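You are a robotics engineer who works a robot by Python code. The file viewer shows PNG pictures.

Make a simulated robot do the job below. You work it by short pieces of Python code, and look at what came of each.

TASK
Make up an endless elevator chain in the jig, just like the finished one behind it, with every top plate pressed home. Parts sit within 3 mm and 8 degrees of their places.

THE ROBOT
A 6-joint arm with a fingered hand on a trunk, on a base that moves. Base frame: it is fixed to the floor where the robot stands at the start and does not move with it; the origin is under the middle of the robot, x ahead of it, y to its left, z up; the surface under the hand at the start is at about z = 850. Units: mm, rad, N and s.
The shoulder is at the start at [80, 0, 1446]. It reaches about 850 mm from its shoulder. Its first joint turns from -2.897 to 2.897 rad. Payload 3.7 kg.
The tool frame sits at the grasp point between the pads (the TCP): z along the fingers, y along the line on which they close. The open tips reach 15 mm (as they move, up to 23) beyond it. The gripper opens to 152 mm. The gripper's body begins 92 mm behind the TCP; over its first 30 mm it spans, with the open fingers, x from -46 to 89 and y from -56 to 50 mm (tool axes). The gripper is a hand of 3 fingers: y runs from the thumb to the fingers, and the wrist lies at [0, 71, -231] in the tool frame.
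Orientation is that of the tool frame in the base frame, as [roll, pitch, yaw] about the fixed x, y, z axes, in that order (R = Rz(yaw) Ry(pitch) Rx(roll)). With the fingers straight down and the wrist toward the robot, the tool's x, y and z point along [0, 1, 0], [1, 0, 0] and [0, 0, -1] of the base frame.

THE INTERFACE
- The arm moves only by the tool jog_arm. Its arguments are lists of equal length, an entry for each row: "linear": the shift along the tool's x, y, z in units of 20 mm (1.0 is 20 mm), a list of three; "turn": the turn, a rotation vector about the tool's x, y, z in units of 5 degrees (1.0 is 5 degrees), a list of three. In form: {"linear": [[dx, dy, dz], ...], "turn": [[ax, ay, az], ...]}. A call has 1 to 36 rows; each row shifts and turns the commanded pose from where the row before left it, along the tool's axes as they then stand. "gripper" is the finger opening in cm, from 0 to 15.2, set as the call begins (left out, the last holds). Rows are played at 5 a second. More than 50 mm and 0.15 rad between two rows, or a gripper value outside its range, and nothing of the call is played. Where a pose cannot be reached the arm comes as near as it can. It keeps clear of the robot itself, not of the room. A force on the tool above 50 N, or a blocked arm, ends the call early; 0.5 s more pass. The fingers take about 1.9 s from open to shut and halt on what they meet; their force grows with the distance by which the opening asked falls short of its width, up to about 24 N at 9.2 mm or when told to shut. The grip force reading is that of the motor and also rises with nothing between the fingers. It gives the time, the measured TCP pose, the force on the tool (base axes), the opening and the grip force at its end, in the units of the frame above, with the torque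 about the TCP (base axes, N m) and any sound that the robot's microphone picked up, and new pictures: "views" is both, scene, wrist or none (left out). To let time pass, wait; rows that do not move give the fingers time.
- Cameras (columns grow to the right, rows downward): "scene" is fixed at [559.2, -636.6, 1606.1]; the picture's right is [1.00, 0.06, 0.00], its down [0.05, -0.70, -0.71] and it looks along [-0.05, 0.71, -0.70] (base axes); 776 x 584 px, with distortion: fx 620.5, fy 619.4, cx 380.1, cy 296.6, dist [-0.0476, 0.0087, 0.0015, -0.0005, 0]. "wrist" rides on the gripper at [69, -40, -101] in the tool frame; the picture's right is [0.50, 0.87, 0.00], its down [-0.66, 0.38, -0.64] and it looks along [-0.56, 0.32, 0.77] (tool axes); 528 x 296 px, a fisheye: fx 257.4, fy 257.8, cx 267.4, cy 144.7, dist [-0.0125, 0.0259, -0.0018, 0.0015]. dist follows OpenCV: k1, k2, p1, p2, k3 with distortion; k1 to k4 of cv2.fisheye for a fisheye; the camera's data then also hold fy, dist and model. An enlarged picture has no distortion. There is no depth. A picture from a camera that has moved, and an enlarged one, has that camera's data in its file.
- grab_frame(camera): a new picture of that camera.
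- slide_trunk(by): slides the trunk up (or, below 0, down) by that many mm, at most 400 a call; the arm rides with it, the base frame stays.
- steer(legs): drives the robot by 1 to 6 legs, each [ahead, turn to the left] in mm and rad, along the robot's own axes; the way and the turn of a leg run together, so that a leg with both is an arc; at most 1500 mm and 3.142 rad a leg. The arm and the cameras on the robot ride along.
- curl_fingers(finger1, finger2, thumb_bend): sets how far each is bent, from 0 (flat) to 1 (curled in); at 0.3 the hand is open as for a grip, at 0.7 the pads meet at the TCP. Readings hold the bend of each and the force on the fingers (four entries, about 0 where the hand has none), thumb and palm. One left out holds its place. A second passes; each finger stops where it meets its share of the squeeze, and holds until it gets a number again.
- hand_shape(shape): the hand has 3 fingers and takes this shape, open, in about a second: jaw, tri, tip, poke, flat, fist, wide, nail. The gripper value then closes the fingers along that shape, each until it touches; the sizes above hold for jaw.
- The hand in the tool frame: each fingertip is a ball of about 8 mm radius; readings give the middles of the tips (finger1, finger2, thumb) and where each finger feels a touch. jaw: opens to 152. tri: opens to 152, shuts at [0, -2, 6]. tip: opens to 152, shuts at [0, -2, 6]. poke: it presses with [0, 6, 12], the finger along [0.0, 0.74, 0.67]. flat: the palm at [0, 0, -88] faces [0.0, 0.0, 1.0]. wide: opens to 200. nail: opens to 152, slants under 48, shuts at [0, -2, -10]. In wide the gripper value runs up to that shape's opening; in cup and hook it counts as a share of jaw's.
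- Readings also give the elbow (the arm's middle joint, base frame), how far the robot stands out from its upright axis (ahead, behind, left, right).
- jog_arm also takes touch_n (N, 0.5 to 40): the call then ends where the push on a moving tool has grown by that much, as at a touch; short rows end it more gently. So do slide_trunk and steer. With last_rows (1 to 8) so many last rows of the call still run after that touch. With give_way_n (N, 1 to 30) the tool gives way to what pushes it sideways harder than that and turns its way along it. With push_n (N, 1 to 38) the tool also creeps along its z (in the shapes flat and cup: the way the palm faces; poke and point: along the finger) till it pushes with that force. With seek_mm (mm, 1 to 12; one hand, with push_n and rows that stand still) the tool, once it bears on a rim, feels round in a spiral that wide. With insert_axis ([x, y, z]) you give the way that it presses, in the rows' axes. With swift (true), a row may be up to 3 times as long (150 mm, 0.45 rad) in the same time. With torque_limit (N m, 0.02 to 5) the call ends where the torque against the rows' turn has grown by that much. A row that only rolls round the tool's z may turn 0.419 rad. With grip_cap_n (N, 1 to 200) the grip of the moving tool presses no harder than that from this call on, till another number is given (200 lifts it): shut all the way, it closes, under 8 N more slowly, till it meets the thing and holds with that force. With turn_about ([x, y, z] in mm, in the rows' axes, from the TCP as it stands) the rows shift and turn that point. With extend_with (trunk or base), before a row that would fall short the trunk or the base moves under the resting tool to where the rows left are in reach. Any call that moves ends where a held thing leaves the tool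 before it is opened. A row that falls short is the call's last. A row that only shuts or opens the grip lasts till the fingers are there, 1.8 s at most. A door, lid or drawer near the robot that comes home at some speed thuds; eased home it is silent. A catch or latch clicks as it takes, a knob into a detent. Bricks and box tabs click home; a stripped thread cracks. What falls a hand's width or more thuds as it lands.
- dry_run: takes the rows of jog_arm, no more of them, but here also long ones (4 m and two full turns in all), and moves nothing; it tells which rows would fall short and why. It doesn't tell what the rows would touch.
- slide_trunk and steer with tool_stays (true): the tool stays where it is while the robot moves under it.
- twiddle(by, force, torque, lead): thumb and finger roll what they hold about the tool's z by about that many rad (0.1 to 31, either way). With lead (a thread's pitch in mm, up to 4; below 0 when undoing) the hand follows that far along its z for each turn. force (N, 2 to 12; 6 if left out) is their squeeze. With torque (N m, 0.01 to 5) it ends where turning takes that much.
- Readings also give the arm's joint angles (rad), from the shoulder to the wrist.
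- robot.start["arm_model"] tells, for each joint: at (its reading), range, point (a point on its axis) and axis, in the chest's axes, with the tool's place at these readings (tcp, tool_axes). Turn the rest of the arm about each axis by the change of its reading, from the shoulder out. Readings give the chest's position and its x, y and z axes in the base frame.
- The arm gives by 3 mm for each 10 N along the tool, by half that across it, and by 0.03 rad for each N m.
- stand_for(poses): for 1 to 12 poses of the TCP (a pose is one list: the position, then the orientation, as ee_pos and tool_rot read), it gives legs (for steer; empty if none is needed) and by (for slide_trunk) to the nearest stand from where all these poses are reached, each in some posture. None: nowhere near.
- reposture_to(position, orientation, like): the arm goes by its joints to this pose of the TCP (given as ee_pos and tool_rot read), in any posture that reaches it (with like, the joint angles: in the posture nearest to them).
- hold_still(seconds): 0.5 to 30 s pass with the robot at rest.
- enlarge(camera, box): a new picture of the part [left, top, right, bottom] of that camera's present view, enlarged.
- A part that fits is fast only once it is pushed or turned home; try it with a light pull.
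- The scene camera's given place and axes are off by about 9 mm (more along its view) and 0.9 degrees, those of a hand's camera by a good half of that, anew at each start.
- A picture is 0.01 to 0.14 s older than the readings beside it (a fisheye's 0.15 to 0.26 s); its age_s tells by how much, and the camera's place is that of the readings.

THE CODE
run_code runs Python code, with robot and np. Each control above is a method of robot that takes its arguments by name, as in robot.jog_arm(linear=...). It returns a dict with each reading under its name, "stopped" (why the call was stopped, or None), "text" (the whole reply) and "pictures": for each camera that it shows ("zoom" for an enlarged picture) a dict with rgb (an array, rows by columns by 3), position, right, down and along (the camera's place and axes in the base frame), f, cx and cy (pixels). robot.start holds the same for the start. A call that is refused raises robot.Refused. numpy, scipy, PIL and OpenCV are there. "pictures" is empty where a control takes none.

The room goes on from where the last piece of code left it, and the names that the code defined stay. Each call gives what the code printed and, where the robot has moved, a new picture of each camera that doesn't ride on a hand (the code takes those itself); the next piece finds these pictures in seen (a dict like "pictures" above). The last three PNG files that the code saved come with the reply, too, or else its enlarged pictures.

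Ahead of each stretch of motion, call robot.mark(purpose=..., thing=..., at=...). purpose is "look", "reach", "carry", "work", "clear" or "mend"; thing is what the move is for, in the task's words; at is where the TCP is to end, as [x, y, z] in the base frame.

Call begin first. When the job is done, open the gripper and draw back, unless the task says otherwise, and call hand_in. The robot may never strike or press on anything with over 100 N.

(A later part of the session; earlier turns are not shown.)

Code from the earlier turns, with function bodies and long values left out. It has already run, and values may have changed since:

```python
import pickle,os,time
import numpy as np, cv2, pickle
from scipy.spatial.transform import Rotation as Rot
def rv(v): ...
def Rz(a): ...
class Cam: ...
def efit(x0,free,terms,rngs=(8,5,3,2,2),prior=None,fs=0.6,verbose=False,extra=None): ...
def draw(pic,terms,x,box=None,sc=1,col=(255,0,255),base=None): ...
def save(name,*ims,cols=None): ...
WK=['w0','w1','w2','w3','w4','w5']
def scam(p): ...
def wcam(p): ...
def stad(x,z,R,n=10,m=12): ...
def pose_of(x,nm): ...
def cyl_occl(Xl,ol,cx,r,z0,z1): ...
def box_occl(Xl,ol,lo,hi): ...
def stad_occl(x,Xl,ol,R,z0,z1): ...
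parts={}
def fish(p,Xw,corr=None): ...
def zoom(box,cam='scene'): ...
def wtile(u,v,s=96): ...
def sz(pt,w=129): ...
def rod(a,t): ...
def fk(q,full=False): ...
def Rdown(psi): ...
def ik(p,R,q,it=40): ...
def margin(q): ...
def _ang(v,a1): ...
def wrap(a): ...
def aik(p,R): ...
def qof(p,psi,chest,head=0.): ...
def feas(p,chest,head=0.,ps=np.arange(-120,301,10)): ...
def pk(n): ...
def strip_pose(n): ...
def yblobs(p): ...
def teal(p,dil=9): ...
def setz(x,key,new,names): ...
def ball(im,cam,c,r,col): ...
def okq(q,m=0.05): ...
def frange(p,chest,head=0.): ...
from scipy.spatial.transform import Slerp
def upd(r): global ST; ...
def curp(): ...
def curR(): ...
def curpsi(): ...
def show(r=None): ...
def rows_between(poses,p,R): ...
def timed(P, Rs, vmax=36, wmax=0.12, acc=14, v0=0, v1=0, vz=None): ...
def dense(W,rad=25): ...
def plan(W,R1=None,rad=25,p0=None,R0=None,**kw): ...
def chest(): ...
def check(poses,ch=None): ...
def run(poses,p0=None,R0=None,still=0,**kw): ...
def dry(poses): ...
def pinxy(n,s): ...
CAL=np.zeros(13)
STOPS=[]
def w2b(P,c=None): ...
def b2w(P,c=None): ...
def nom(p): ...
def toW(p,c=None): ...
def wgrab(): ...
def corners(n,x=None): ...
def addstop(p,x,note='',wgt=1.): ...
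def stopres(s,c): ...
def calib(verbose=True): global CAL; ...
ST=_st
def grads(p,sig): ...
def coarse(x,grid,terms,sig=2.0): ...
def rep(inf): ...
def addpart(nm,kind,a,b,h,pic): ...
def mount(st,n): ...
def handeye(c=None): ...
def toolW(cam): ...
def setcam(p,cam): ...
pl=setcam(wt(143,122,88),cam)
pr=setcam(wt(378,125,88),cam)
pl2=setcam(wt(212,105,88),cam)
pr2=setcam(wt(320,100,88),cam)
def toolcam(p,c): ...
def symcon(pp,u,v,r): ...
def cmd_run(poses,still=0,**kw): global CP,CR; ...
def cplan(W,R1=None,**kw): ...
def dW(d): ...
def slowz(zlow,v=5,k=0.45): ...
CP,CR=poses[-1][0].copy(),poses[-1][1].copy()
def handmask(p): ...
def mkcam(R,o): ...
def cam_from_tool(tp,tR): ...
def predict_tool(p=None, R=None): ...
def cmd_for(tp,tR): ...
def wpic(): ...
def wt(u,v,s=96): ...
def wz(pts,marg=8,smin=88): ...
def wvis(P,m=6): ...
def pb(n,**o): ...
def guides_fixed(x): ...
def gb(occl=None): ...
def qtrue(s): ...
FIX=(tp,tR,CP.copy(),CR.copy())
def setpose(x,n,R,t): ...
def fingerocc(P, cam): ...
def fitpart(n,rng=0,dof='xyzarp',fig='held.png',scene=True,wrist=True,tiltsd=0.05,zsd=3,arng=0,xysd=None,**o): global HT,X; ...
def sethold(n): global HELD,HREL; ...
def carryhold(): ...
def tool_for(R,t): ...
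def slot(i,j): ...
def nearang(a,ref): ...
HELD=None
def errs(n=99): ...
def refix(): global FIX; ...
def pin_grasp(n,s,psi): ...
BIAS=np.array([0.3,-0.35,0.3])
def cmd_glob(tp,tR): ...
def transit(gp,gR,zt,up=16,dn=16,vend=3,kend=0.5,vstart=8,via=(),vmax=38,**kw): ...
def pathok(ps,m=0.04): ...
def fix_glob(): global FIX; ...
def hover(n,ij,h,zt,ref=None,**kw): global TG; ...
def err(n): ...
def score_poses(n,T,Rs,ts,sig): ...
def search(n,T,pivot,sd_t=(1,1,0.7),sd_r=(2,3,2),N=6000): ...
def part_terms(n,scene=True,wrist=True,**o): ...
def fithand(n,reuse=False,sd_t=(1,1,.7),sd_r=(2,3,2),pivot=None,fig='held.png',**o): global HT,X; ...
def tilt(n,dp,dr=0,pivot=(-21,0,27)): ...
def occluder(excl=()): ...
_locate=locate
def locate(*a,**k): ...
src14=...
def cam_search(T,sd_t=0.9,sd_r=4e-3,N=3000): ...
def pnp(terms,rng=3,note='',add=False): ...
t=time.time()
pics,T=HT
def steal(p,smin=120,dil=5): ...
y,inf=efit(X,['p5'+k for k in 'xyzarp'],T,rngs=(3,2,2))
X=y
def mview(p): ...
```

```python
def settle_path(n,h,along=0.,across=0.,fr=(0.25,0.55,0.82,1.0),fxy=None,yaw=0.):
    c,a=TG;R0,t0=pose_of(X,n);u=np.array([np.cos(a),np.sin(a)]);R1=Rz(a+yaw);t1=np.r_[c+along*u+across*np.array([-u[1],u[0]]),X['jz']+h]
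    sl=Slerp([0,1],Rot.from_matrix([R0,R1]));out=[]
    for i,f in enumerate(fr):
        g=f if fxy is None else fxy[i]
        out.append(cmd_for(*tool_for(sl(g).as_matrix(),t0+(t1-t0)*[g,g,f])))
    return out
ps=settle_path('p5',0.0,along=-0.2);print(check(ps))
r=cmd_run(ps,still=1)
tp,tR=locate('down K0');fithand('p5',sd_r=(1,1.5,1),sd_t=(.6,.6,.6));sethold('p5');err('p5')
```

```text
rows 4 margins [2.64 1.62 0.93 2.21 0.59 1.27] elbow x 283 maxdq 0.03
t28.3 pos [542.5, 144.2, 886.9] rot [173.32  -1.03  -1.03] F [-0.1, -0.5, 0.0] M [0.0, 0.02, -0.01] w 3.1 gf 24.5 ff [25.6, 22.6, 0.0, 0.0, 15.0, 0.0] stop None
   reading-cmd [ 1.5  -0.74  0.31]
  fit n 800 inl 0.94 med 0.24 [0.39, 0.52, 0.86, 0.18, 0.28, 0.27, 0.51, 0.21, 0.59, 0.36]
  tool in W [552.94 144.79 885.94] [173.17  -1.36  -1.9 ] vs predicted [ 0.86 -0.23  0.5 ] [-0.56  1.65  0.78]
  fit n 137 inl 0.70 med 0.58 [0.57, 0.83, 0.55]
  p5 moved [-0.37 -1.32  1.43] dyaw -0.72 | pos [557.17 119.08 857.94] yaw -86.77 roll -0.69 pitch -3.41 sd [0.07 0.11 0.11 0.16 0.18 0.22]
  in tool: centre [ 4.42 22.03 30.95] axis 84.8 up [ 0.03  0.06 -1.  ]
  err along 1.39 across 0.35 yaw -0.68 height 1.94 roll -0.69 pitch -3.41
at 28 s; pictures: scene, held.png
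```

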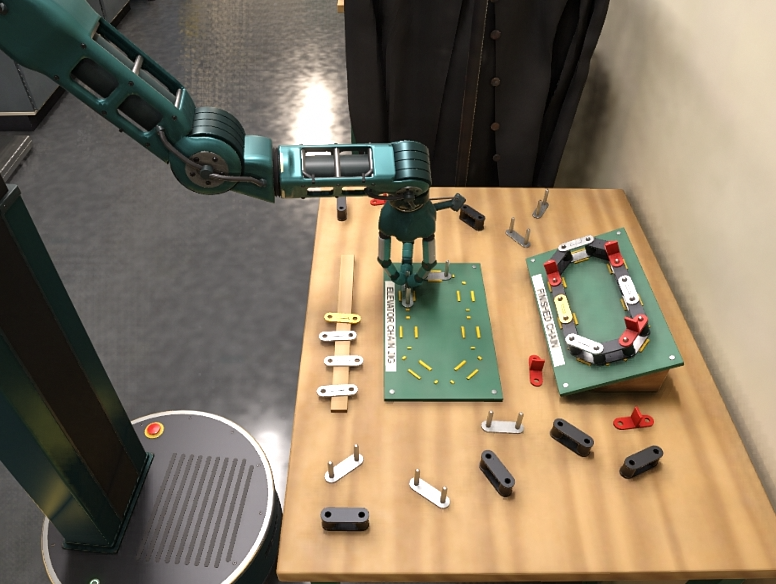

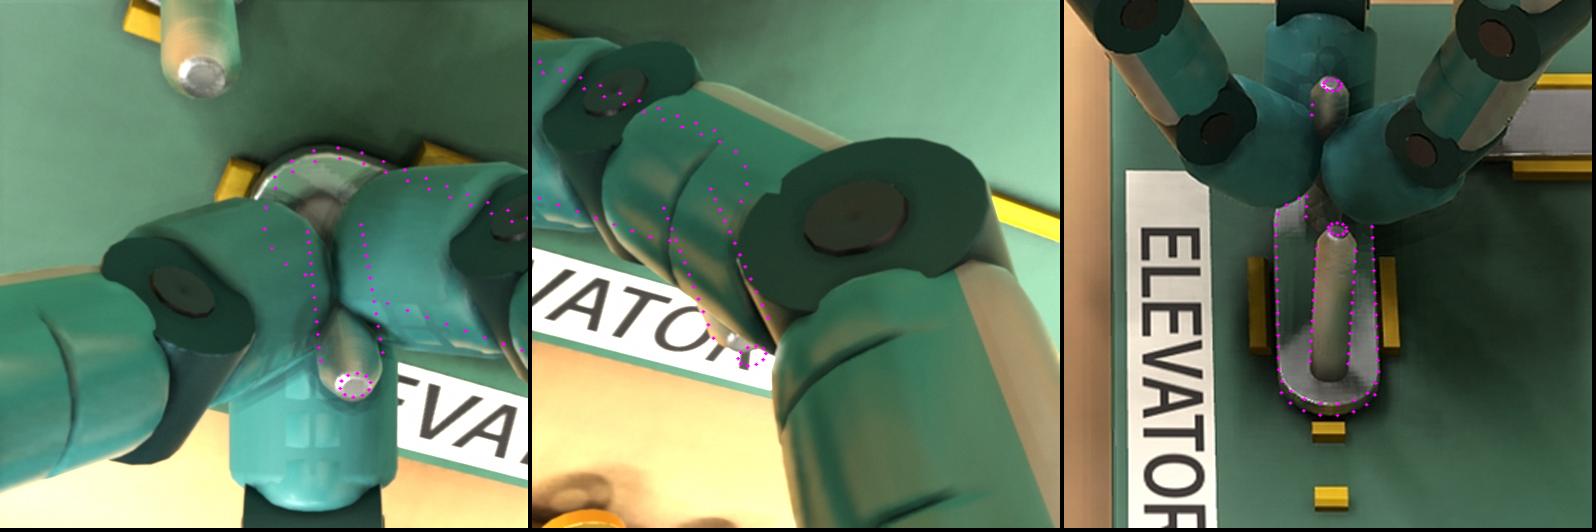

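```python
pics,T=HT
def onplane(p,u,v,ang,off):
    cm=toolcam(p,CAL);d=cm.ray(u,v);e=np.array([np.cos(np.radians(ang)),np.sin(np.radians(ang)),0]);nn=np.cross([0,0,1],e)
    nn*=np.sign(nn@cm.o);t=(off-cm.o@nn)/(d@nn);Pq=cm.o+d*t;return np.array([Pq@e,Pq[2]])
print('f1 knee',onplane(pics[1],324,218,30,10),'distal',onplane(pics[1],83,90,30,9),'thumb distal',onplane(pics[0],183,292,270,9),ST['fingertips'])
print('open 24: f1 knee',onplane(pr,772-532,274,30,10),'distal',onplane(pr2,811-532,789-532,30,9),'thumb knee',onplane(pl,293,279,270,11),'distal',onplane(pl2,274,818-532,270,9))
```

```text
f1 knee [ 44.44 -39.51] distal [29.45 -7.39] thumb distal [ 19.35 -13.5 ] [[9.7, 5.3, 5.9], [-5.4, 1.9, 5.4], [0.2, -6.0, 3.5]]
open 24: f1 knee [ 50.93 -40.2 ] distal [37.03 -7.95] thumb knee [ 52.24 -40.96] distal [ 31.3  -12.11]
at 28 s; pictures: none, as the robot has not moved
```

```python
src15=r'''
def finger_balls():
    out=[]
    for i,(tip,ang) in enumerate(zip(np.array(ST['fingertips']),(30,150,270))):
        e=np.array([np.cos(np.radians(ang)),np.sin(np.radians(ang)),0]);z=np.array([0,0,1.]);r=tip@e;k=np.clip((r-15)/69,0,1)
        dj=tip+(e*(18-23*k)-z*(13.7+8*k) if i<2 else e*(12.5-18*k)-z*(17.7+4*k));kn=tip+e*(32.5-45*k)-z*(46+8*k);ba=e*40-z*92
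        t0=tip+(dj-tip)*0.1
        for a,b,n in((t0,dj,5),(dj,kn,8),(kn,ba,10)): out+=[(a+(b-a)*s,10.8) for s in np.linspace(0,1,n)]
        out+=[(dj,12.5),(kn,14)]
    return np.array([o[0] for o in out]),np.array([o[1] for o in out])
def fingerocc(P,cam):
    tp,tR=FIX[:2];Cc,rr=finger_balls();Cc=Cc@tR.T+tp
    d=cam.o-P;d/=np.linalg.norm(d,axis=1)[:,None];v=Cc[None]-P[:,None];t=(v*d[:,None]).sum(2)
    return ((t>0)&(np.linalg.norm(v-t[...,None]*d[:,None],axis=2)<rr)).any(1)
def part_terms(n,scene=True,wrist=True,**o):
    T=[];pics=[];oc=occluder([n]);o['occl']=lambda P,c:oc(P,c)|fingerocc(P,c)
    if wrist:
        c=corners(n);uv=fish(wpic(),c);ext=(np.minimum(uv.max(0),[528,296])-np.maximum(uv.min(0),0)).max()
        for p in ([wz(c,marg=10)] if ext<105 else [wz(c[:4],marg=22),wz(c[4:],marg=22)]):
            p['mask']=np.zeros((528,528),bool)
            T.append((p,wcam(p),pb(n,**o)));pics.append(p)
    if scene:
        s=sz(pose_of(X,n)[1]+[0,0,10]);pics.append(s);T.append((s,scam(s),pb(n,**o)))
    return pics,T
'''
open('held3.py','w').write(src15);exec(src15)
fithand('p5',sd_r=(1.5,3,1.5),sd_t=(.8,.8,.8));sethold('p5');err('p5')
```

```text
fit n 119 inl 0.78 med 0.46 [0.43, None, 0.46]
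  p5 moved [-0.08  1.38 -0.61] dyaw 0.65 | pos [557.09 120.46 857.33] yaw -86.12 roll -0.25 pitch -2.03 sd [0.06 0.12 0.08 0.1  0.14 0.17]
  in tool: centre [ 4.28 20.6  31.39] axis 84.1 up [ 0.02  0.08 -1.  ]
  err along 0.01 across 0.36 yaw -0.02 height 1.33 roll -0.25 pitch -2.03
at 28 s; pictures: held.png
```

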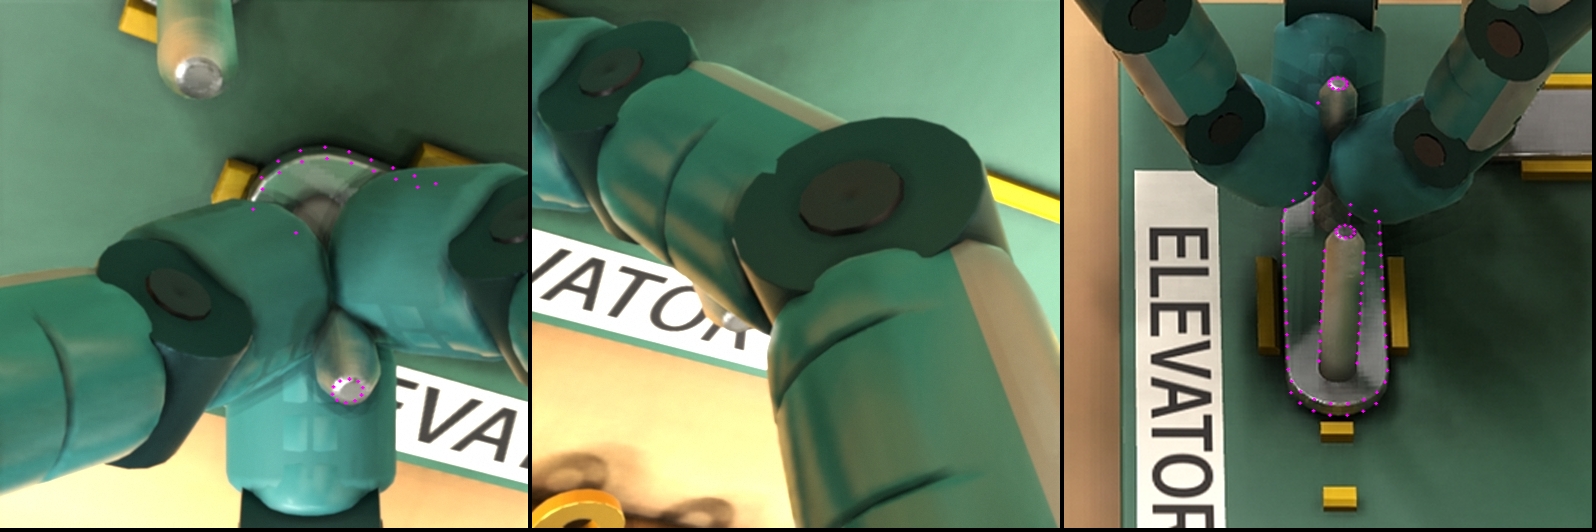

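```python
def release(n,h,w=2.2,thing='pin link',**kw):
    global HELD
    robot.mark(purpose='clear',thing=thing,at=CP.tolist())
    r=cmd_run([],still=1,gripper=w)
    HELD=None;c,a=TG;setpose(X,n,Rz(a),np.r_[c,X['jz']+h])
    locate('open '+n,excl=[n]);fithand(n,pivot=(0,0,0),sd_t=(.7,.7,.5),sd_r=(1,1,1.2),**kw);err(n)
def seat(n,h):
    X[n+'z']=X['jz']+h;X[n+'r']=X[n+'p']=0.
release('p5',0)
```

```text
t29.6 pos [542.4, 144.1, 886.5] rot [173.32  -1.03  -1.03] F [0.2, 0.1, 0.0] M [0.0, -0.05, 0.03] w 22.0 gf 0.2 ff [0.0, 0.0, 0.1, 0.1, 0.0, 0.0] stop None
   reading-cmd [ 1.4  -0.84 -0.09]
  fit n 823 inl 0.96 med 0.25 [0.34, 0.35, 0.26, 0.14, 0.36, 0.35, 0.61, 0.21, 0.08, 0.4]
  tool in W [553.12 145.46 886.09] [173.31  -1.24  -1.85] vs predicted [0.18 0.67 0.15] [2.55 2.02 0.93]
  fit n 183 inl 0.96 med 0.36 [0.44, 0.47, 0.33]
  p5 moved [0.32 0.57 0.02] dyaw -0.36 | pos [557.06 121.01 856.02] yaw -86.46 roll 0.11 pitch 0.12 sd [0.03 0.05 0.05 0.06 0.1  0.12]
  err along -0.55 across 0.36 yaw -0.36 height 0.02 roll 0.11 pitch 0.12
at 30 s; pictures: scene, held.png
```

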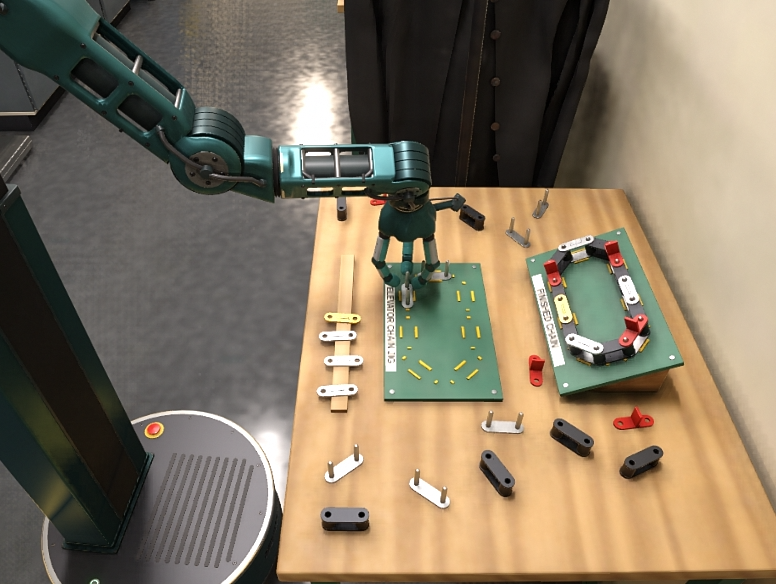

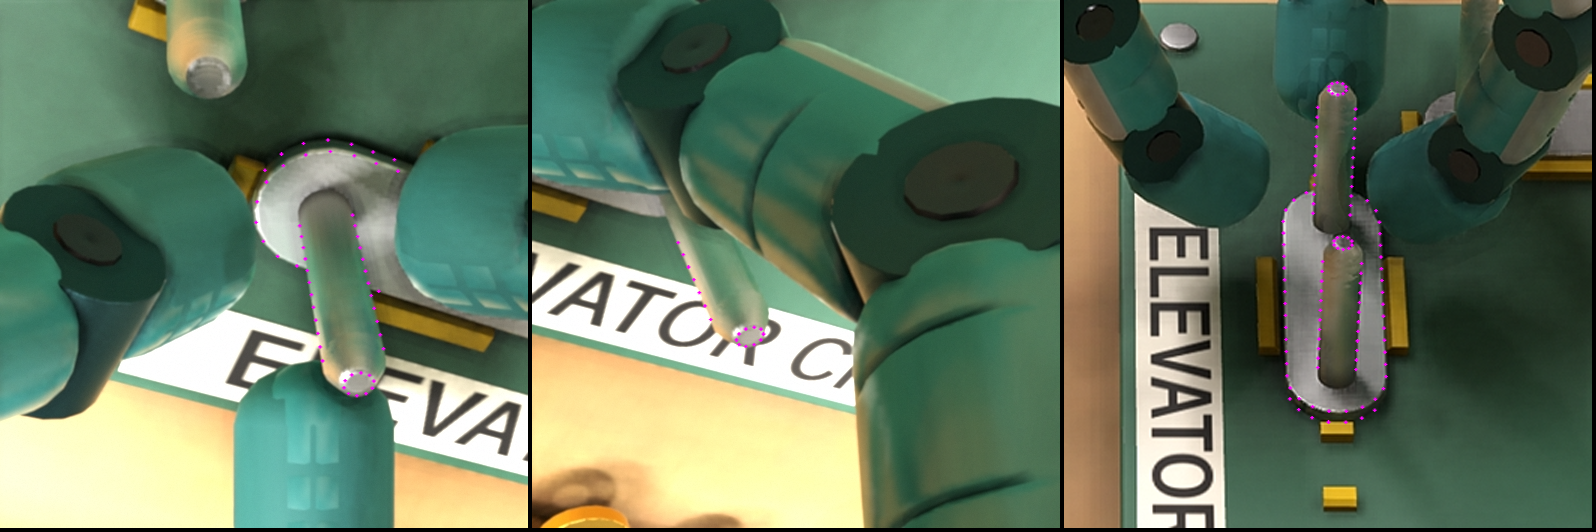

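```python
src16=r'''
def nominal_balls(w):
    global ST
    s=ST;r=w/2+8;ST={**s,'fingertips':[[r*np.cos(np.radians(a)),r*np.sin(np.radians(a)),6] for a in(30,150,270)]}
    try: return finger_balls()
    finally: ST=s
def sdf_part(n,P):
    R,t=pose_of(X,n);L=(P-t)@R;k=parts[n]
    def prism(dxy,z0,z1):
        dz=np.maximum(z0-L[:,2],L[:,2]-z1);return np.where((dxy>0)&(dz>0),np.hypot(dxy,dz),np.maximum(dxy,dz))
    d=prism(np.hypot(np.maximum(np.abs(L[:,0])-X['P']/2,0),L[:,1])-9.5,0,26.1 if k=='blk' else 3)
    if k=='pin':
        rr=np.hypot(np.abs(L[:,0])-X['P']/2,L[:,1]);d=np.minimum(d,np.minimum(prism(rr-3.6,0,34),prism(rr-2.2,0,38)))
    if k=='red':
        a=np.abs(L[:,0])-2;b=np.abs(L[:,1])-9.5;d=np.minimum(d,prism(np.where((a>0)&(b>0),np.hypot(a,b),np.maximum(a,b)),0,27))
    return d
def clearance(ps,w=None,excl=(),balls=None):
    Cc,rr=balls or (nominal_balls(w) if w is not None else finger_balls());res={}
    Cc=np.r_[Cc,[[76,-44,-105]]];rr=np.r_[rr,25]
    nf=len(Cc)
    if HELD:
        pts=stad(X,0,9.5,5,5)[0]
        if parts[HELD]=='blk': pts=np.r_[pts,pts+[0,0,13]]
        Cc=np.r_[Cc,pts@HREL[0].T+HREL[1]];rr=np.r_[rr,np.zeros(len(pts))]
    pp=[(CP,CR)]+list(ps)
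    for i in range(1,len(pp)):
        for f in (0.33,0.66,1):
            p=pp[i-1][0]+(pp[i][0]-pp[i-1][0])*f;R=pp[i][1] if f>.5 else pp[i-1][1]
            P=b2w(p+BIAS)+Cc@(rv(CAL[6:9]*1e-3).T@R).T
            for n in parts:
                if n==HELD or n in excl: continue
                if np.linalg.norm(P[:nf,:2]-[X[n+'x'],X[n+'y']],axis=1).min()>110: continue
                d=sdf_part(n,P)-rr;j=d.argmin()
                if d[j]<res.get(n,(99,))[0]: res[n]=(round(float(d[j]),1),i,'hand' if j<nf else 'load')
    res=sorted(res.items(),key=lambda kv:kv[1][0])[:4];print(' clearance:',res);return res
'''
open('clr.py','w').write(src16);exec(src16)
seat('p5',0)
def reach_pin(n,s,psi,zt=935,**kw):
    tpg,tRg=pin_grasp(n,s,psi);gp,gR=cmd_glob(tpg,tRg);ps=transit(gp,gR,zt,**kw);pathok(ps);clearance(ps,22);return ps
def pin_grasp(n,s,psi):
    tR=Rdown(np.radians(psi));return np.r_[pinxy(n,s),X['tz']+34.5]-tR@[0.5,2.0,0],tR
BIAS=np.array([0.2,-0.45,-0.3])
ps=reach_pin('p3',1,-78)
```

```text
path: rows 19 margins [2.32 1.44 0.97 2.29 0.44 0.63] elbow x 201 maxdq 0.13
 clearance: [('p5', (1.9, 1, 'hand')), ('p3', (4.9, 19, 'hand')), ('p1', (14.1, 1, 'hand')), ('b1', (39.5, 19, 'hand'))]
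at 30 s; pictures: none, as the robot has not moved
```

```python
def go_pin(n,s,psi,ps):
    robot.mark(purpose='reach',thing='pin link',at=ps[-1][0].tolist())
    r=cmd_run(ps,still=1);fix_glob()
    tp,tR=locate('at '+n);off=pin_grasp(n,s,psi)[0]-tp;print('  off',off);return off
def grip_pin(n,w=0.22):
    r=cmd_run([],still=1,gripper=w);print('  tips',r['fingertips'])
    locate(n+' gripped',excl=[n]);fithand(n,sd_t=(1.2,1.2,.5),sd_r=(1.5,1.5,2));sethold(n)
off=go_pin('p3',1,-78,ps)
if np.linalg.norm(off[:2])<1.3: grip_pin('p3')
```

```text
t33.7 pos [497.8, -193.4, 882.2] rot [179.97   0.23 -77.41] F [-0.5, -0.9, -0.2] M [-0.03, 0.02, 0.02] w 22.2 gf 0.3 ff [0.0, 0.0, 0.0, 0.0, 0.1, 0.0] stop None
   reading-cmd [ 1.72 -0.64  0.  ]
  fit n 798 inl 0.92 med 0.31 [0.68, 0.65, 0.56, 0.21, 0.24, 0.96, 0.37]
  tool in W [ 502.82 -194.25  885.18] [179.92   0.08 -78.17] vs predicted [0.83 0.43 2.94] [ 1.15  1.65 -2.88]
  off [-0.83 -0.43 -2.94]
t35.0 pos [498.0, -193.6, 882.4] rot [179.97   0.23 -77.41] F [0.5, 0.9, 0.4] M [0.01, -0.01, 0.03] w 2.4 gf 23.8 ff [19.4, 21.5, 0.0, 0.0, 17.3, 0.1] stop None
   reading-cmd [ 1.92 -0.84  0.2 ]
  tips [[6.9, 3.9, 6.2], [-9.9, 5.8, 6.3], [-0.2, -4.8, 4.9]]
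  fit n 670 inl 0.92 med 0.28 [0.64, 0.73, 0.68, 0.22, 0.17]
  tool in W [ 503.17 -194.46  883.6 ] [-179.99    0.01  -78.17] vs predicted [ 0.35 -0.21 -1.59] [-1.01 -1.79 -0.01]
  fit n 117 inl 0.83 med 0.32 [0.52, 1.08, 0.26]
  p3 moved [-0.13  2.26  0.36] dyaw -0.52 | pos [ 484.51 -207.3   848.1 ] yaw 41.53 roll -1.34 pitch -1.25 sd [0.04 0.08 0.13 0.1  0.1  0.1 ]
  in tool: centre [ 8.74 20.9  35.49] axis -119.7 up [-0.01  0.03 -1.  ]
at 35 s; pictures: scene, held.png
```

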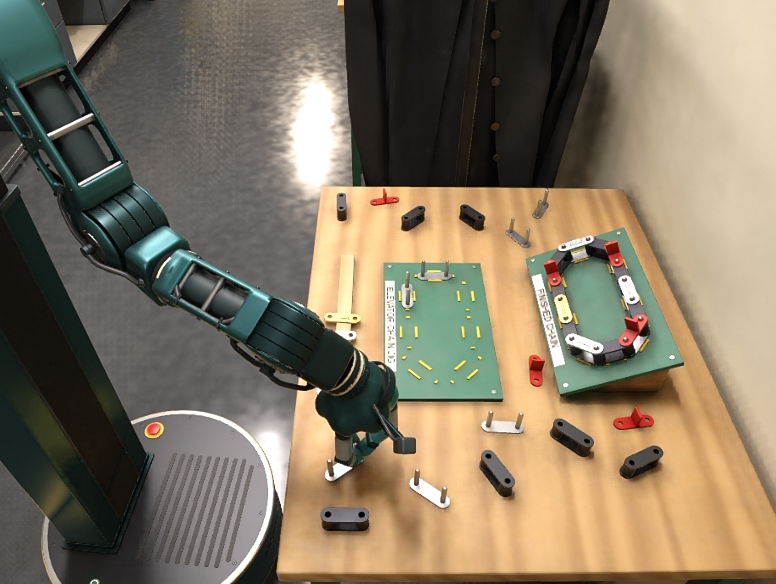

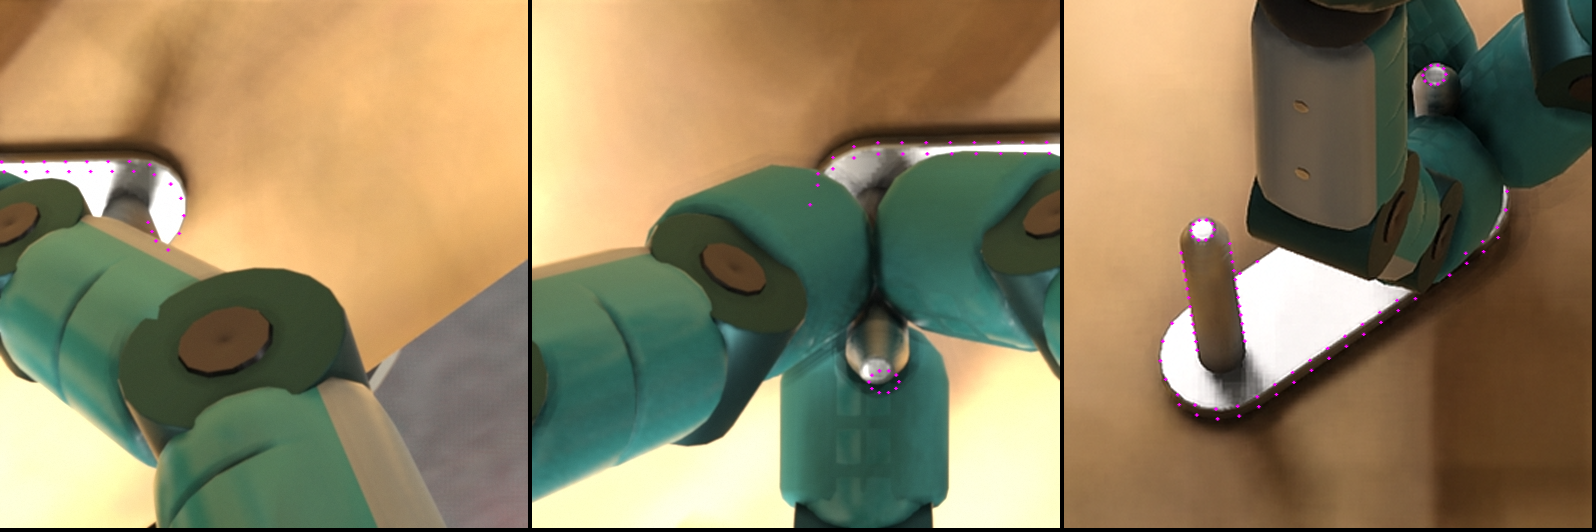

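```python
tilt('p3',-2.5,1.0,pivot=(21,0,28));sethold('p3')
ps=hover('p3',(2,3),9,912,up=14,dn=10,vend=4,ref=94);clearance(ps)
robot.mark(purpose='carry',thing='pin link',at=(ps[-1][0]-[0,0,9]).tolist())
r=cmd_run(ps,still=2);fix_glob()
tp,tR=locate('hover K1');fithand('p3',sd_r=(2,3,1.5),sd_t=(1,1,1.2));sethold('p3');err('p3')
```

```text
in tool: centre [ 7.71 20.04 36.36] axis -119.7 up [ 0.03  0.06 -1.  ]
 goal [553.83  61.23 899.42] [176.53  -1.57 -24.9 ]
 path: rows 13 margins [2.32 1.45 1.11 2.29 0.62 0.67] elbow x 201 maxdq 0.08
 clearance: [('p5', (17.4, 13, 'hand')), ('t3', (23.6, 7, 'load')), ('t2', (37.4, 8, 'load')), ('b1', (48.6, 1, 'hand'))]
t38.5 pos [555.2, 61.5, 899.5] rot [176.53  -1.55 -24.98] F [0.3, -0.9, 0.2] M [0.01, 0.0, 0.01] w 2.8 gf 23.6 ff [22.0, 24.6, 0.0, 0.0, 18.3, 0.1] stop None
   reading-cmd [1.37 0.27 0.08]
  fit n 716 inl 0.90 med 0.29 [0.28, 0.57, 0.64, 0.35, 0.41, 0.16, 0.06, 0.29, 0.36, 0.31, 0.21]
  tool in W [564.33  61.36 900.02] [176.49  -1.82 -25.73] vs predicted [0.06 0.47 0.14] [-3.49 -3.56  0.87]
  fit n 151 inl 0.83 med 0.34 [0.51, 0.66, 0.27]
  p3 moved [1.03 0.53 0.78] dyaw -1.20 | pos [563.65  38.04 866.  ] yaw 92.75 roll -3.13 pitch -1.34 sd [0.03 0.05 0.05 0.07 0.09 0.1 ]
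  in tool: centre [ 8.43 19.16 35.54] axis -118.6 up [-0.01  0.11 -0.99]
  err along 0.79 across -1.30 yaw -1.15 height 10.00 roll -3.13 pitch -1.34
at 39 s; pictures: scene, held.png
```

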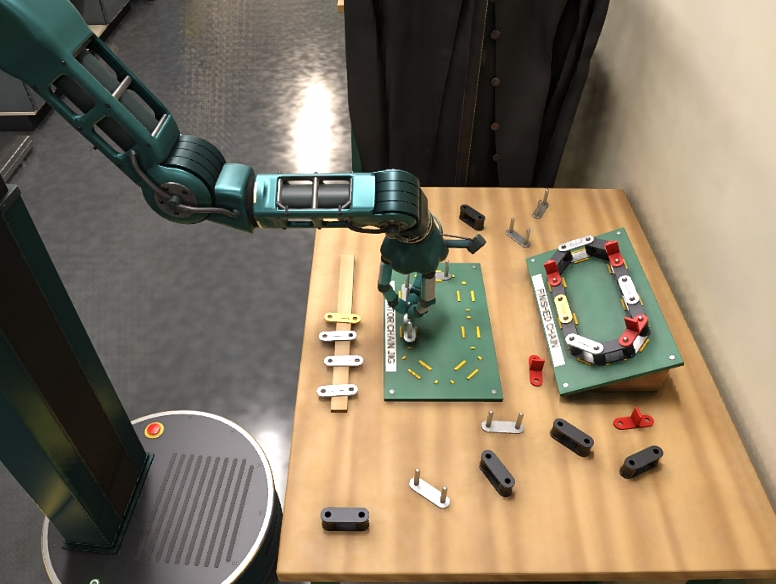

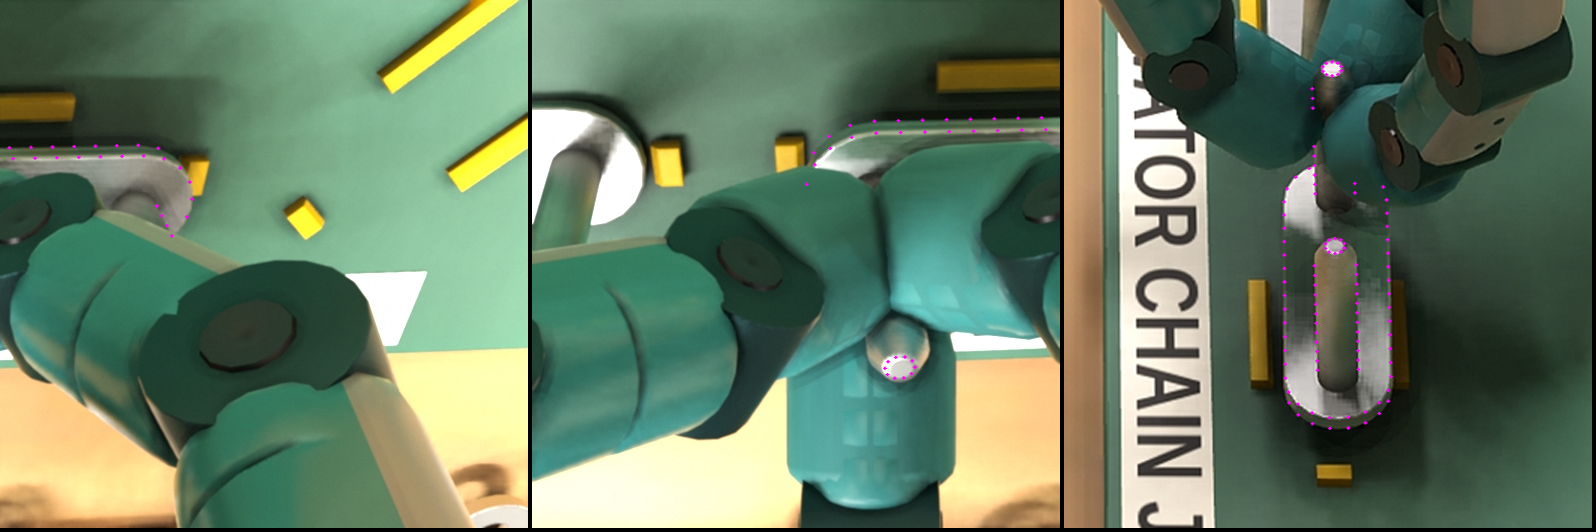

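```python
ps=settle_path('p3',0.2,along=0.1,fr=(0.15,0.4,0.62,0.82,1.0),fxy=(0.45,0.9,1,1,1));print(check(ps))
r=cmd_run(ps,still=1)
tp,tR=locate('down K1');fithand('p3',sd_r=(1.5,1.5,1),sd_t=(.6,.6,.6));sethold('p3');err('p3')
```

```text
rows 5 margins [2.82 1.63 1.01 2.3  0.67 1.03] elbow x 268 maxdq 0.05
t40.2 pos [555.7, 61.5, 889.4] rot [174.01   0.52 -23.78] F [-0.1, 0.2, -0.7] M [0.01, 0.02, -0.03] w 2.8 gf 23.9 ff [22.9, 25.8, 0.0, 0.0, 17.1, 0.1] stop None
   reading-cmd [1.81 0.14 0.39]
  fit n 710 inl 0.85 med 0.31 [0.3, 0.58, 0.3, 0.53, 0.22, 0.23, 0.47, 0.7, 0.39, 0.31, 0.35, 0.19]
  tool in W [565.29  61.44 889.35] [174.04   0.5  -24.58] vs predicted [ 0.9  -0.06 -0.17] [ 4.94  1.73 -0.72]
  fit n 152 inl 0.78 med 0.47 [0.68, 0.89, 0.38]
  p3 moved [-0.41 -0.1   0.03] dyaw -0.20 | pos [562.82  37.26 855.95] yaw 93.67 roll 0.87 pitch 0.33 sd [0.05 0.07 0.07 0.1  0.14 0.16]
  in tool: centre [ 8.1  19.43 35.54] axis -118.3 up [ 0.    0.09 -1.  ]
  err along 0.07 across -0.41 yaw -0.24 height -0.05 roll 0.87 pitch 0.33
at 40 s; pictures: scene, held.png
```

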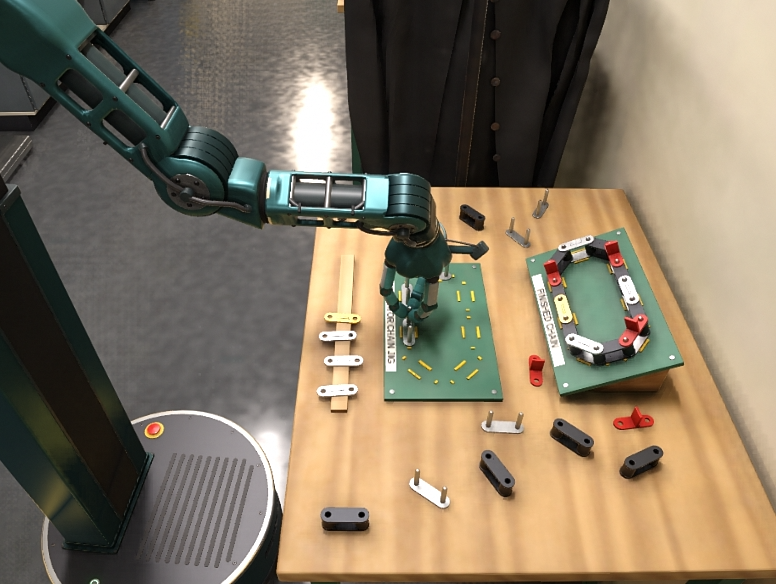

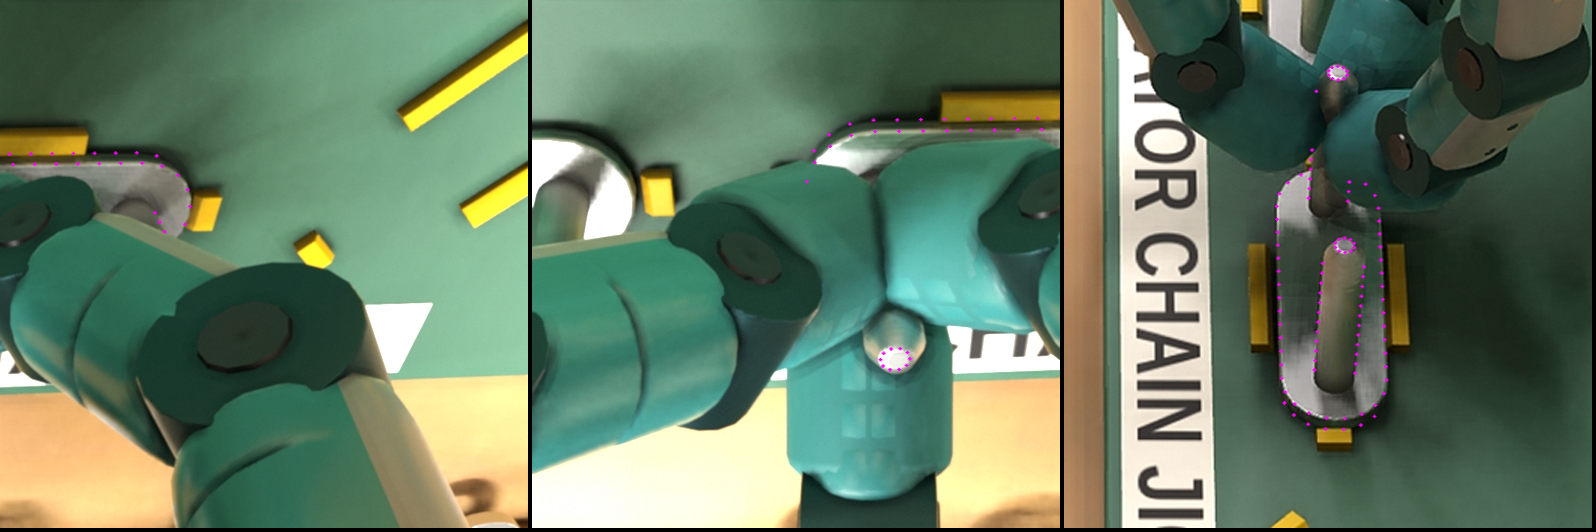

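```python
release('p3',0)
calib(False);refix();print(CAL);errs(12)
c0=np.array([0,0,1445])
for z in (882,905,930): print(z,frange(w2b(np.r_[pinxy('p4',-1),z]),c0),frange(w2b(np.r_[slot(4,4)[0],z]),c0))
```

```text
t41.6 pos [554.9, 60.5, 888.7] rot [174.01   0.52 -23.78] F [0.3, 0.0, 0.4] M [0.01, 0.01, 0.0] w 21.6 gf 0.2 ff [0.0, 0.0, 0.1, 0.0, 0.0, 0.0] stop None
   reading-cmd [ 1.01 -0.86 -0.31]
  fit n 702 inl 0.85 med 0.30 [0.18, 0.83, 0.36, 0.62, 0.18, 0.21, 0.19, 0.39, 0.65, 0.5, 0.25, 0.32]
  tool in W [564.36  61.4  889.23] [174.01   0.47 -24.57] vs predicted [-0.93 -0.04 -0.11] [-0.6  -0.33  0.22]
  fit n 161 inl 0.92 med 0.25 [0.5, 0.35, 0.23]
  p3 moved [ 0.35  0.03 -0.11] dyaw -0.45 | pos [562.76  37.19 855.89] yaw 93.46 roll 0.03 pitch 0.05 sd [0.02 0.03 0.04 0.04 0.06 0.07]
  err along 0.01 across -0.35 yaw -0.45 height -0.11 roll 0.03 pitch 0.05
[  0.66  -1.74   1.25   1.61   2.27  -3.76   0.54   0.64  15.1  -10.27   0.41  -0.57 -10.09]
down K6        [572.32 175.03 885.5 ] true-cmd [ 0.95 -0.22  0.8 ] [-2.47 -4.61 -0.19] read-true [0.13 1.49 0.5 ]
open K6        [570.62 174.68 885.9 ] true-cmd [ 0.33 -0.83 -1.34] [-3.05 -2.25 -0.01] read-true [1.04 0.85 0.84]
at p5          [431.1  288.   879.66] true-cmd [ 0.76 -0.35  0.58] [-1.32 -2.   -0.57] read-true [ 1.84 -0.95 -0.14]
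p5 gripped     [431.1  288.   879.66] true-cmd [ 0.69 -0.16 -1.08] [-0.51 -3.66 -0.94] read-true [ 1.81 -1.14  1.73]
hover K0       [541.54 142.98 892.74] true-cmd [ 0.06 -1.14 -2.09] [-2.88 -6.86 -1.87] read-true [1.2  0.56 0.95]
down K0        [541.   144.94 886.59] true-cmd [ 0.91 -1.36 -1.59] [-3.52 -5.29 -0.4 ] read-true [0.59 0.62 1.9 ]
open p5        [541.   144.94 886.59] true-cmd [ 1.08 -0.69 -1.44] [-1.   -3.23  0.53] read-true [ 0.32 -0.15  1.35]
at p3          [ 496.08 -192.76  882.2 ] true-cmd [1.27 0.04 1.9 ] [ 2.19  3.59 -2.79] read-true [ 0.45 -0.68 -1.9 ]
p3 gripped     [ 496.08 -192.76  882.2 ] true-cmd [ 1.62 -0.17  0.33] [ 1.21  1.78 -2.8 ] read-true [ 0.3  -0.68 -0.13]
hover K1       [553.83  61.23 899.42] true-cmd [ 0.61 -0.06 -0.52] [-3.24 -2.51  0.94] read-true [0.77 0.33 0.61]
down K1        [553.89  61.36 889.01] true-cmd [ 1.48 -0.1  -0.69] [ 1.81 -0.76  0.55] read-true [0.33 0.23 1.08]
open p3        [553.89  61.36 889.01] true-cmd [ 0.56 -0.15 -0.8 ] [ 1.21 -1.1   0.76] read-true [ 0.45 -0.72  0.49]
882 -107.. -65  -83..  13
905 -107.. -53  -83..  25
930 -104.. -41  -83..  40
at 42 s; pictures: scene, held.png
```

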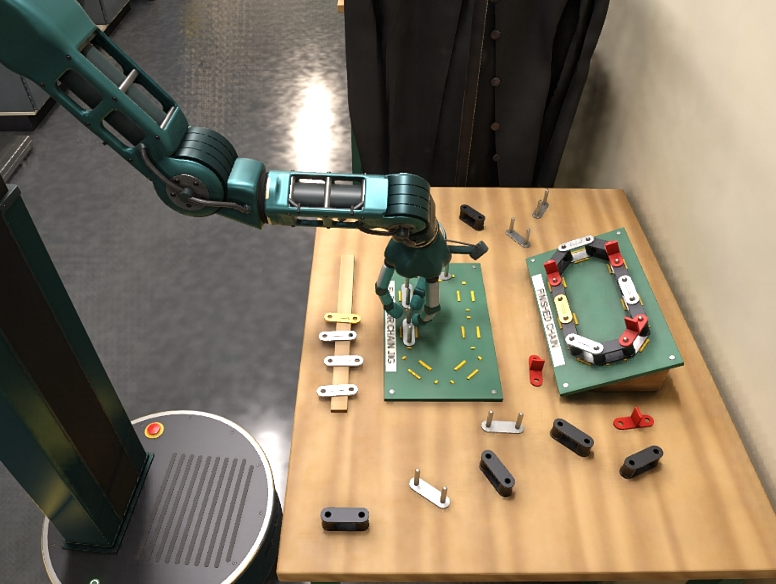

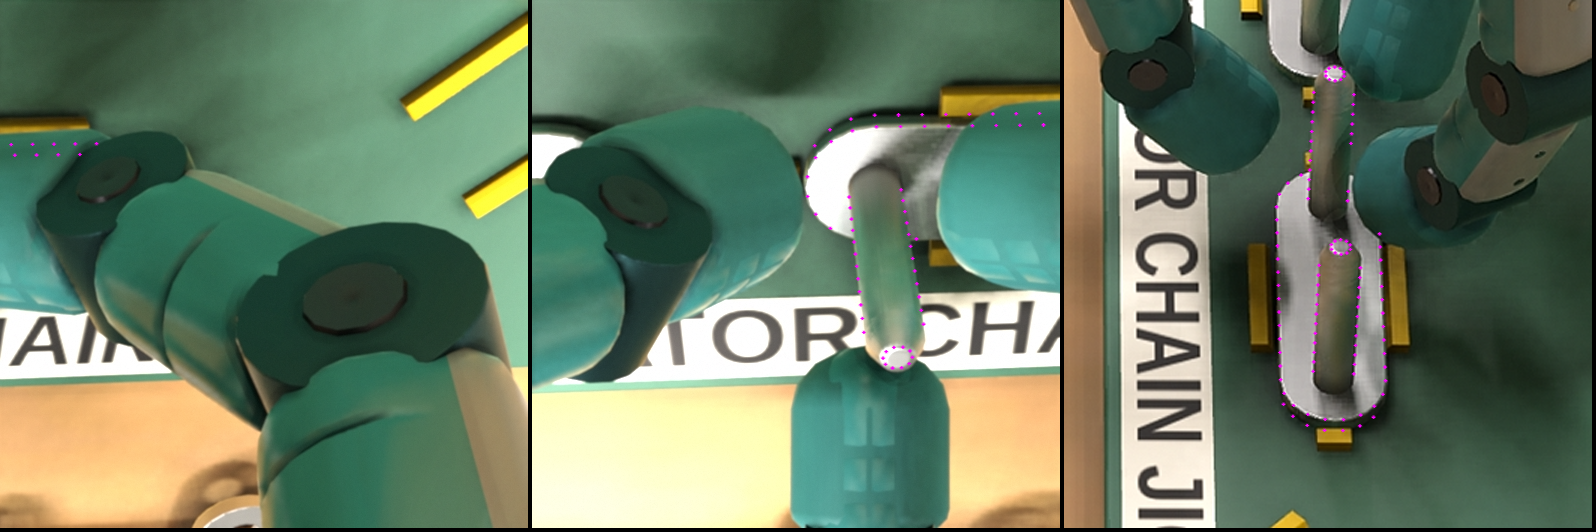

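```python
seat('p3',0);BIAS=np.array([0.9,-0.3,-0.3])
ps=reach_pin('p4',-1,-68,zt=936)
off=go_pin('p4',-1,-68,ps)
if np.linalg.norm(off[:2])<1.3: grip_pin('p4')
```

```text
path: rows 15 margins [2.34 1.41 0.5  2.18 0.53 0.86] elbow x 269 maxdq 0.15
 clearance: [('p3', (3.2, 1, 'hand')), ('p4', (4.9, 15, 'hand')), ('p5', (8.4, 1, 'hand')), ('b1', (49.1, 15, 'hand'))]
t45.2 pos [577.2, -221.2, 880.4] rot [179.85  -0.06 -66.81] F [0.7, 0.3, 0.2] M [-0.02, 0.0, 0.01] w 21.4 gf 0.1 ff [0.0, 0.0, 0.0, 0.0, 0.0, 0.2] stop None
   reading-cmd [-0.52  0.56 -1.16]
  fit n 844 inl 0.93 med 0.29 [0.52, 0.42, 0.6, 0.2, 0.23, 0.31, None, 0.27, 0.43, 0.17]
  tool in W [ 584.85 -225.3   881.24] [179.92  -0.27 -67.6 ] vs predicted [ 0.4  -0.17 -1.  ] [-4.96 -0.5   6.95]
  off [-0.4   0.17  1.  ]
t46.8 pos [577.3, -221.2, 880.4] rot [179.85  -0.06 -66.81] F [-0.4, -0.7, -0.3] M [-0.01, 0.0, -0.02] w 1.2 gf 23.8 ff [24.0, 22.6, 0.0, 0.0, 19.8, 0.0] stop None
   reading-cmd [-0.42  0.56 -1.16]
  tips [[8.9, 5.1, 6.3], [-8.3, 4.9, 6.4], [-0.4, -6.0, 5.0]]
  fit n 696 inl 0.97 med 0.29 [0.55, 0.24, 0.23, 0.49, None, 0.25, 0.44, 0.21]
  tool in W [ 584.66 -225.14  880.7 ] [179.9   -0.22 -67.62] vs predicted [-0.19  0.17 -0.54] [ 0.74  0.7  -0.39]
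  fit n 152 inl 0.84 med 0.39 [0.38, 0.43, 0.34]
  p4 moved [1.45 1.08 1.81] dyaw 0.87 | pos [ 601.73 -236.63  849.55] yaw -32.13 roll 3.95 pitch -2.66 sd [0.04 0.04 0.07 0.06 0.06 0.1 ]
  in tool: centre [ 17.01 -11.46  31.19] axis -35.4 up [ 0.01  0.08 -1.  ]
at 47 s; pictures: scene, held.png
```

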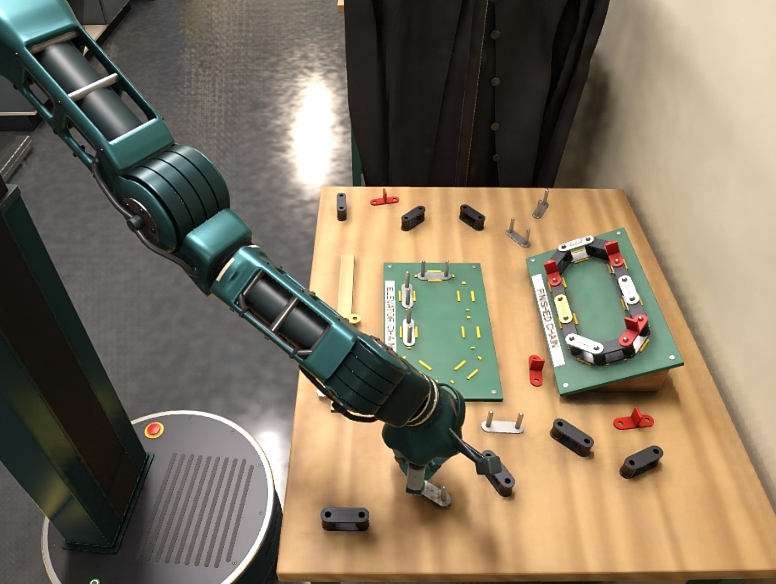

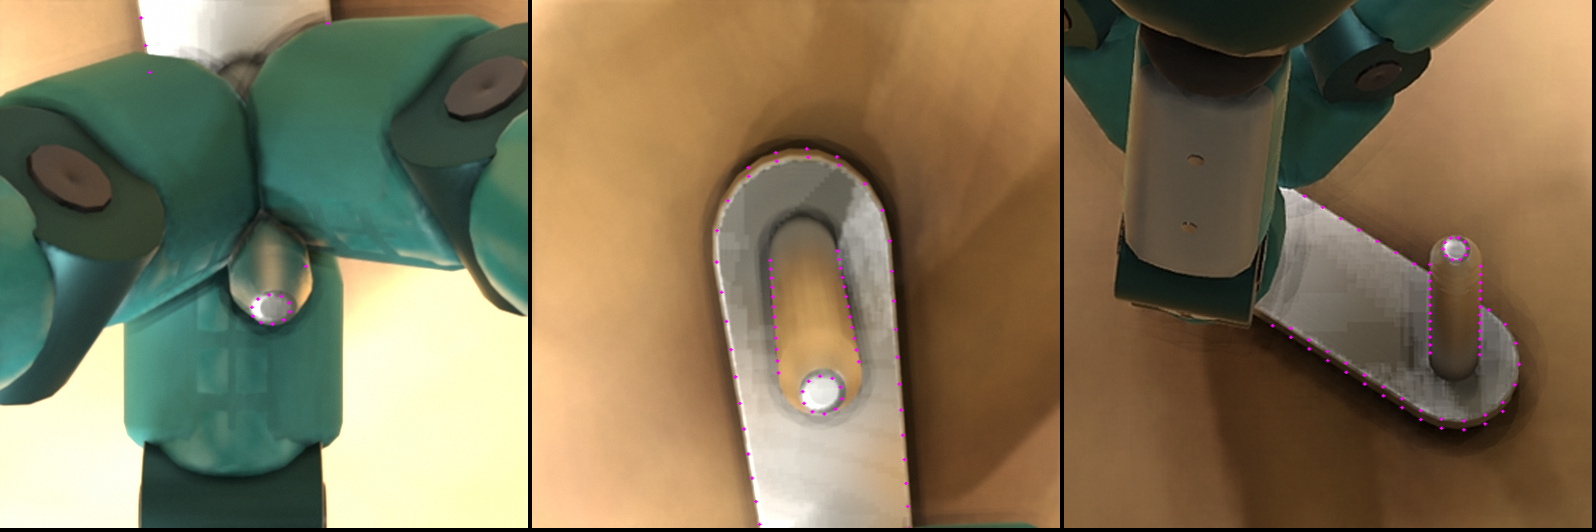

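```python
tilt('p4',2.0,-1.5,pivot=(-21,0,26));sethold('p4')
def carry(n,ij,h,zt,ref,thing='pin link',drop=None,fit={},**kw):
    kw={**dict(up=14,dn=10,vend=4),**kw}
    ps=hover(n,ij,h,zt,ref=ref,**kw);cl=clearance(ps[1:])
    assert not cl or cl[0][1][0]>1.5,'clearance'
    robot.mark(purpose='carry',thing=thing,at=(ps[-1][0]-[0,0,h if drop is None else drop]).tolist())
    r=cmd_run(ps,still=2);fix_glob();print('  tips',r['fingertips'])
    locate('hover '+n);fithand(n,**{**dict(sd_r=(2,3,1.5),sd_t=(1,1,1.2)),**fit});sethold(n);err(n)
carry('p4',(4,5),8,910,-41)
```

```text
in tool: centre [ 16.66 -10.43  31.99] axis -35.5 up [ 0.02  0.04 -1.  ]
 goal [560.04 -23.2  895.38] [177.49  -1.07 -75.73]
 path: rows 10 margins [2.34 1.44 0.57 2.2  0.89 0.24] elbow x 238 maxdq 0.19
 clearance: [('p3', (11.6, 9, 'hand')), ('b2', (45.2, 3, 'load')), ('b1', (55.8, 1, 'hand')), ('t2', (62.4, 9, 'hand'))]
t49.7 pos [561.3, -26.1, 896.7] rot [177.79  -1.15 -75.4 ] F [0.1, -0.2, -0.3] M [-0.01, 0.02, -0.02] w 1.5 gf 23.8 ff [25.2, 23.8, 0.0, 0.0, 19.5, 0.1] stop None
   reading-cmd [ 1.26 -2.9   1.32]
  tips [[8.9, 5.1, 6.3], [-8.3, 4.9, 6.4], [-0.1, -6.4, 4.2]]
  fit n 745 inl 0.92 med 0.26 [0.44, 0.26, 0.48, 0.13, 0.25, 0.36, 0.61, 0.29, 0.25, 0.43, 0.18]
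  tool in W [569.58 -26.51 896.06] [177.64  -1.14 -76.27] vs predicted [-0.03 -2.22 -0.02] [-0.06 -2.18  5.74]
  fit n 159 inl 0.89 med 0.27 [0.4, 0.31, 0.21]
  p4 moved [1.47 0.28 0.74] dyaw 0.92 | pos [584.   -40.87 864.74] yaw -39.85 roll 2.53 pitch -1.86 sd [0.03 0.03 0.04 0.04 0.05 0.07]
  in tool: centre [ 16.74 -11.89  31.2 ] axis -36.3 up [ 0.02  0.1  -1.  ]
  err along 2.42 across -0.35 yaw 1.25 height 8.74 roll 2.53 pitch -1.86
at 50 s; pictures: scene, held.png
```

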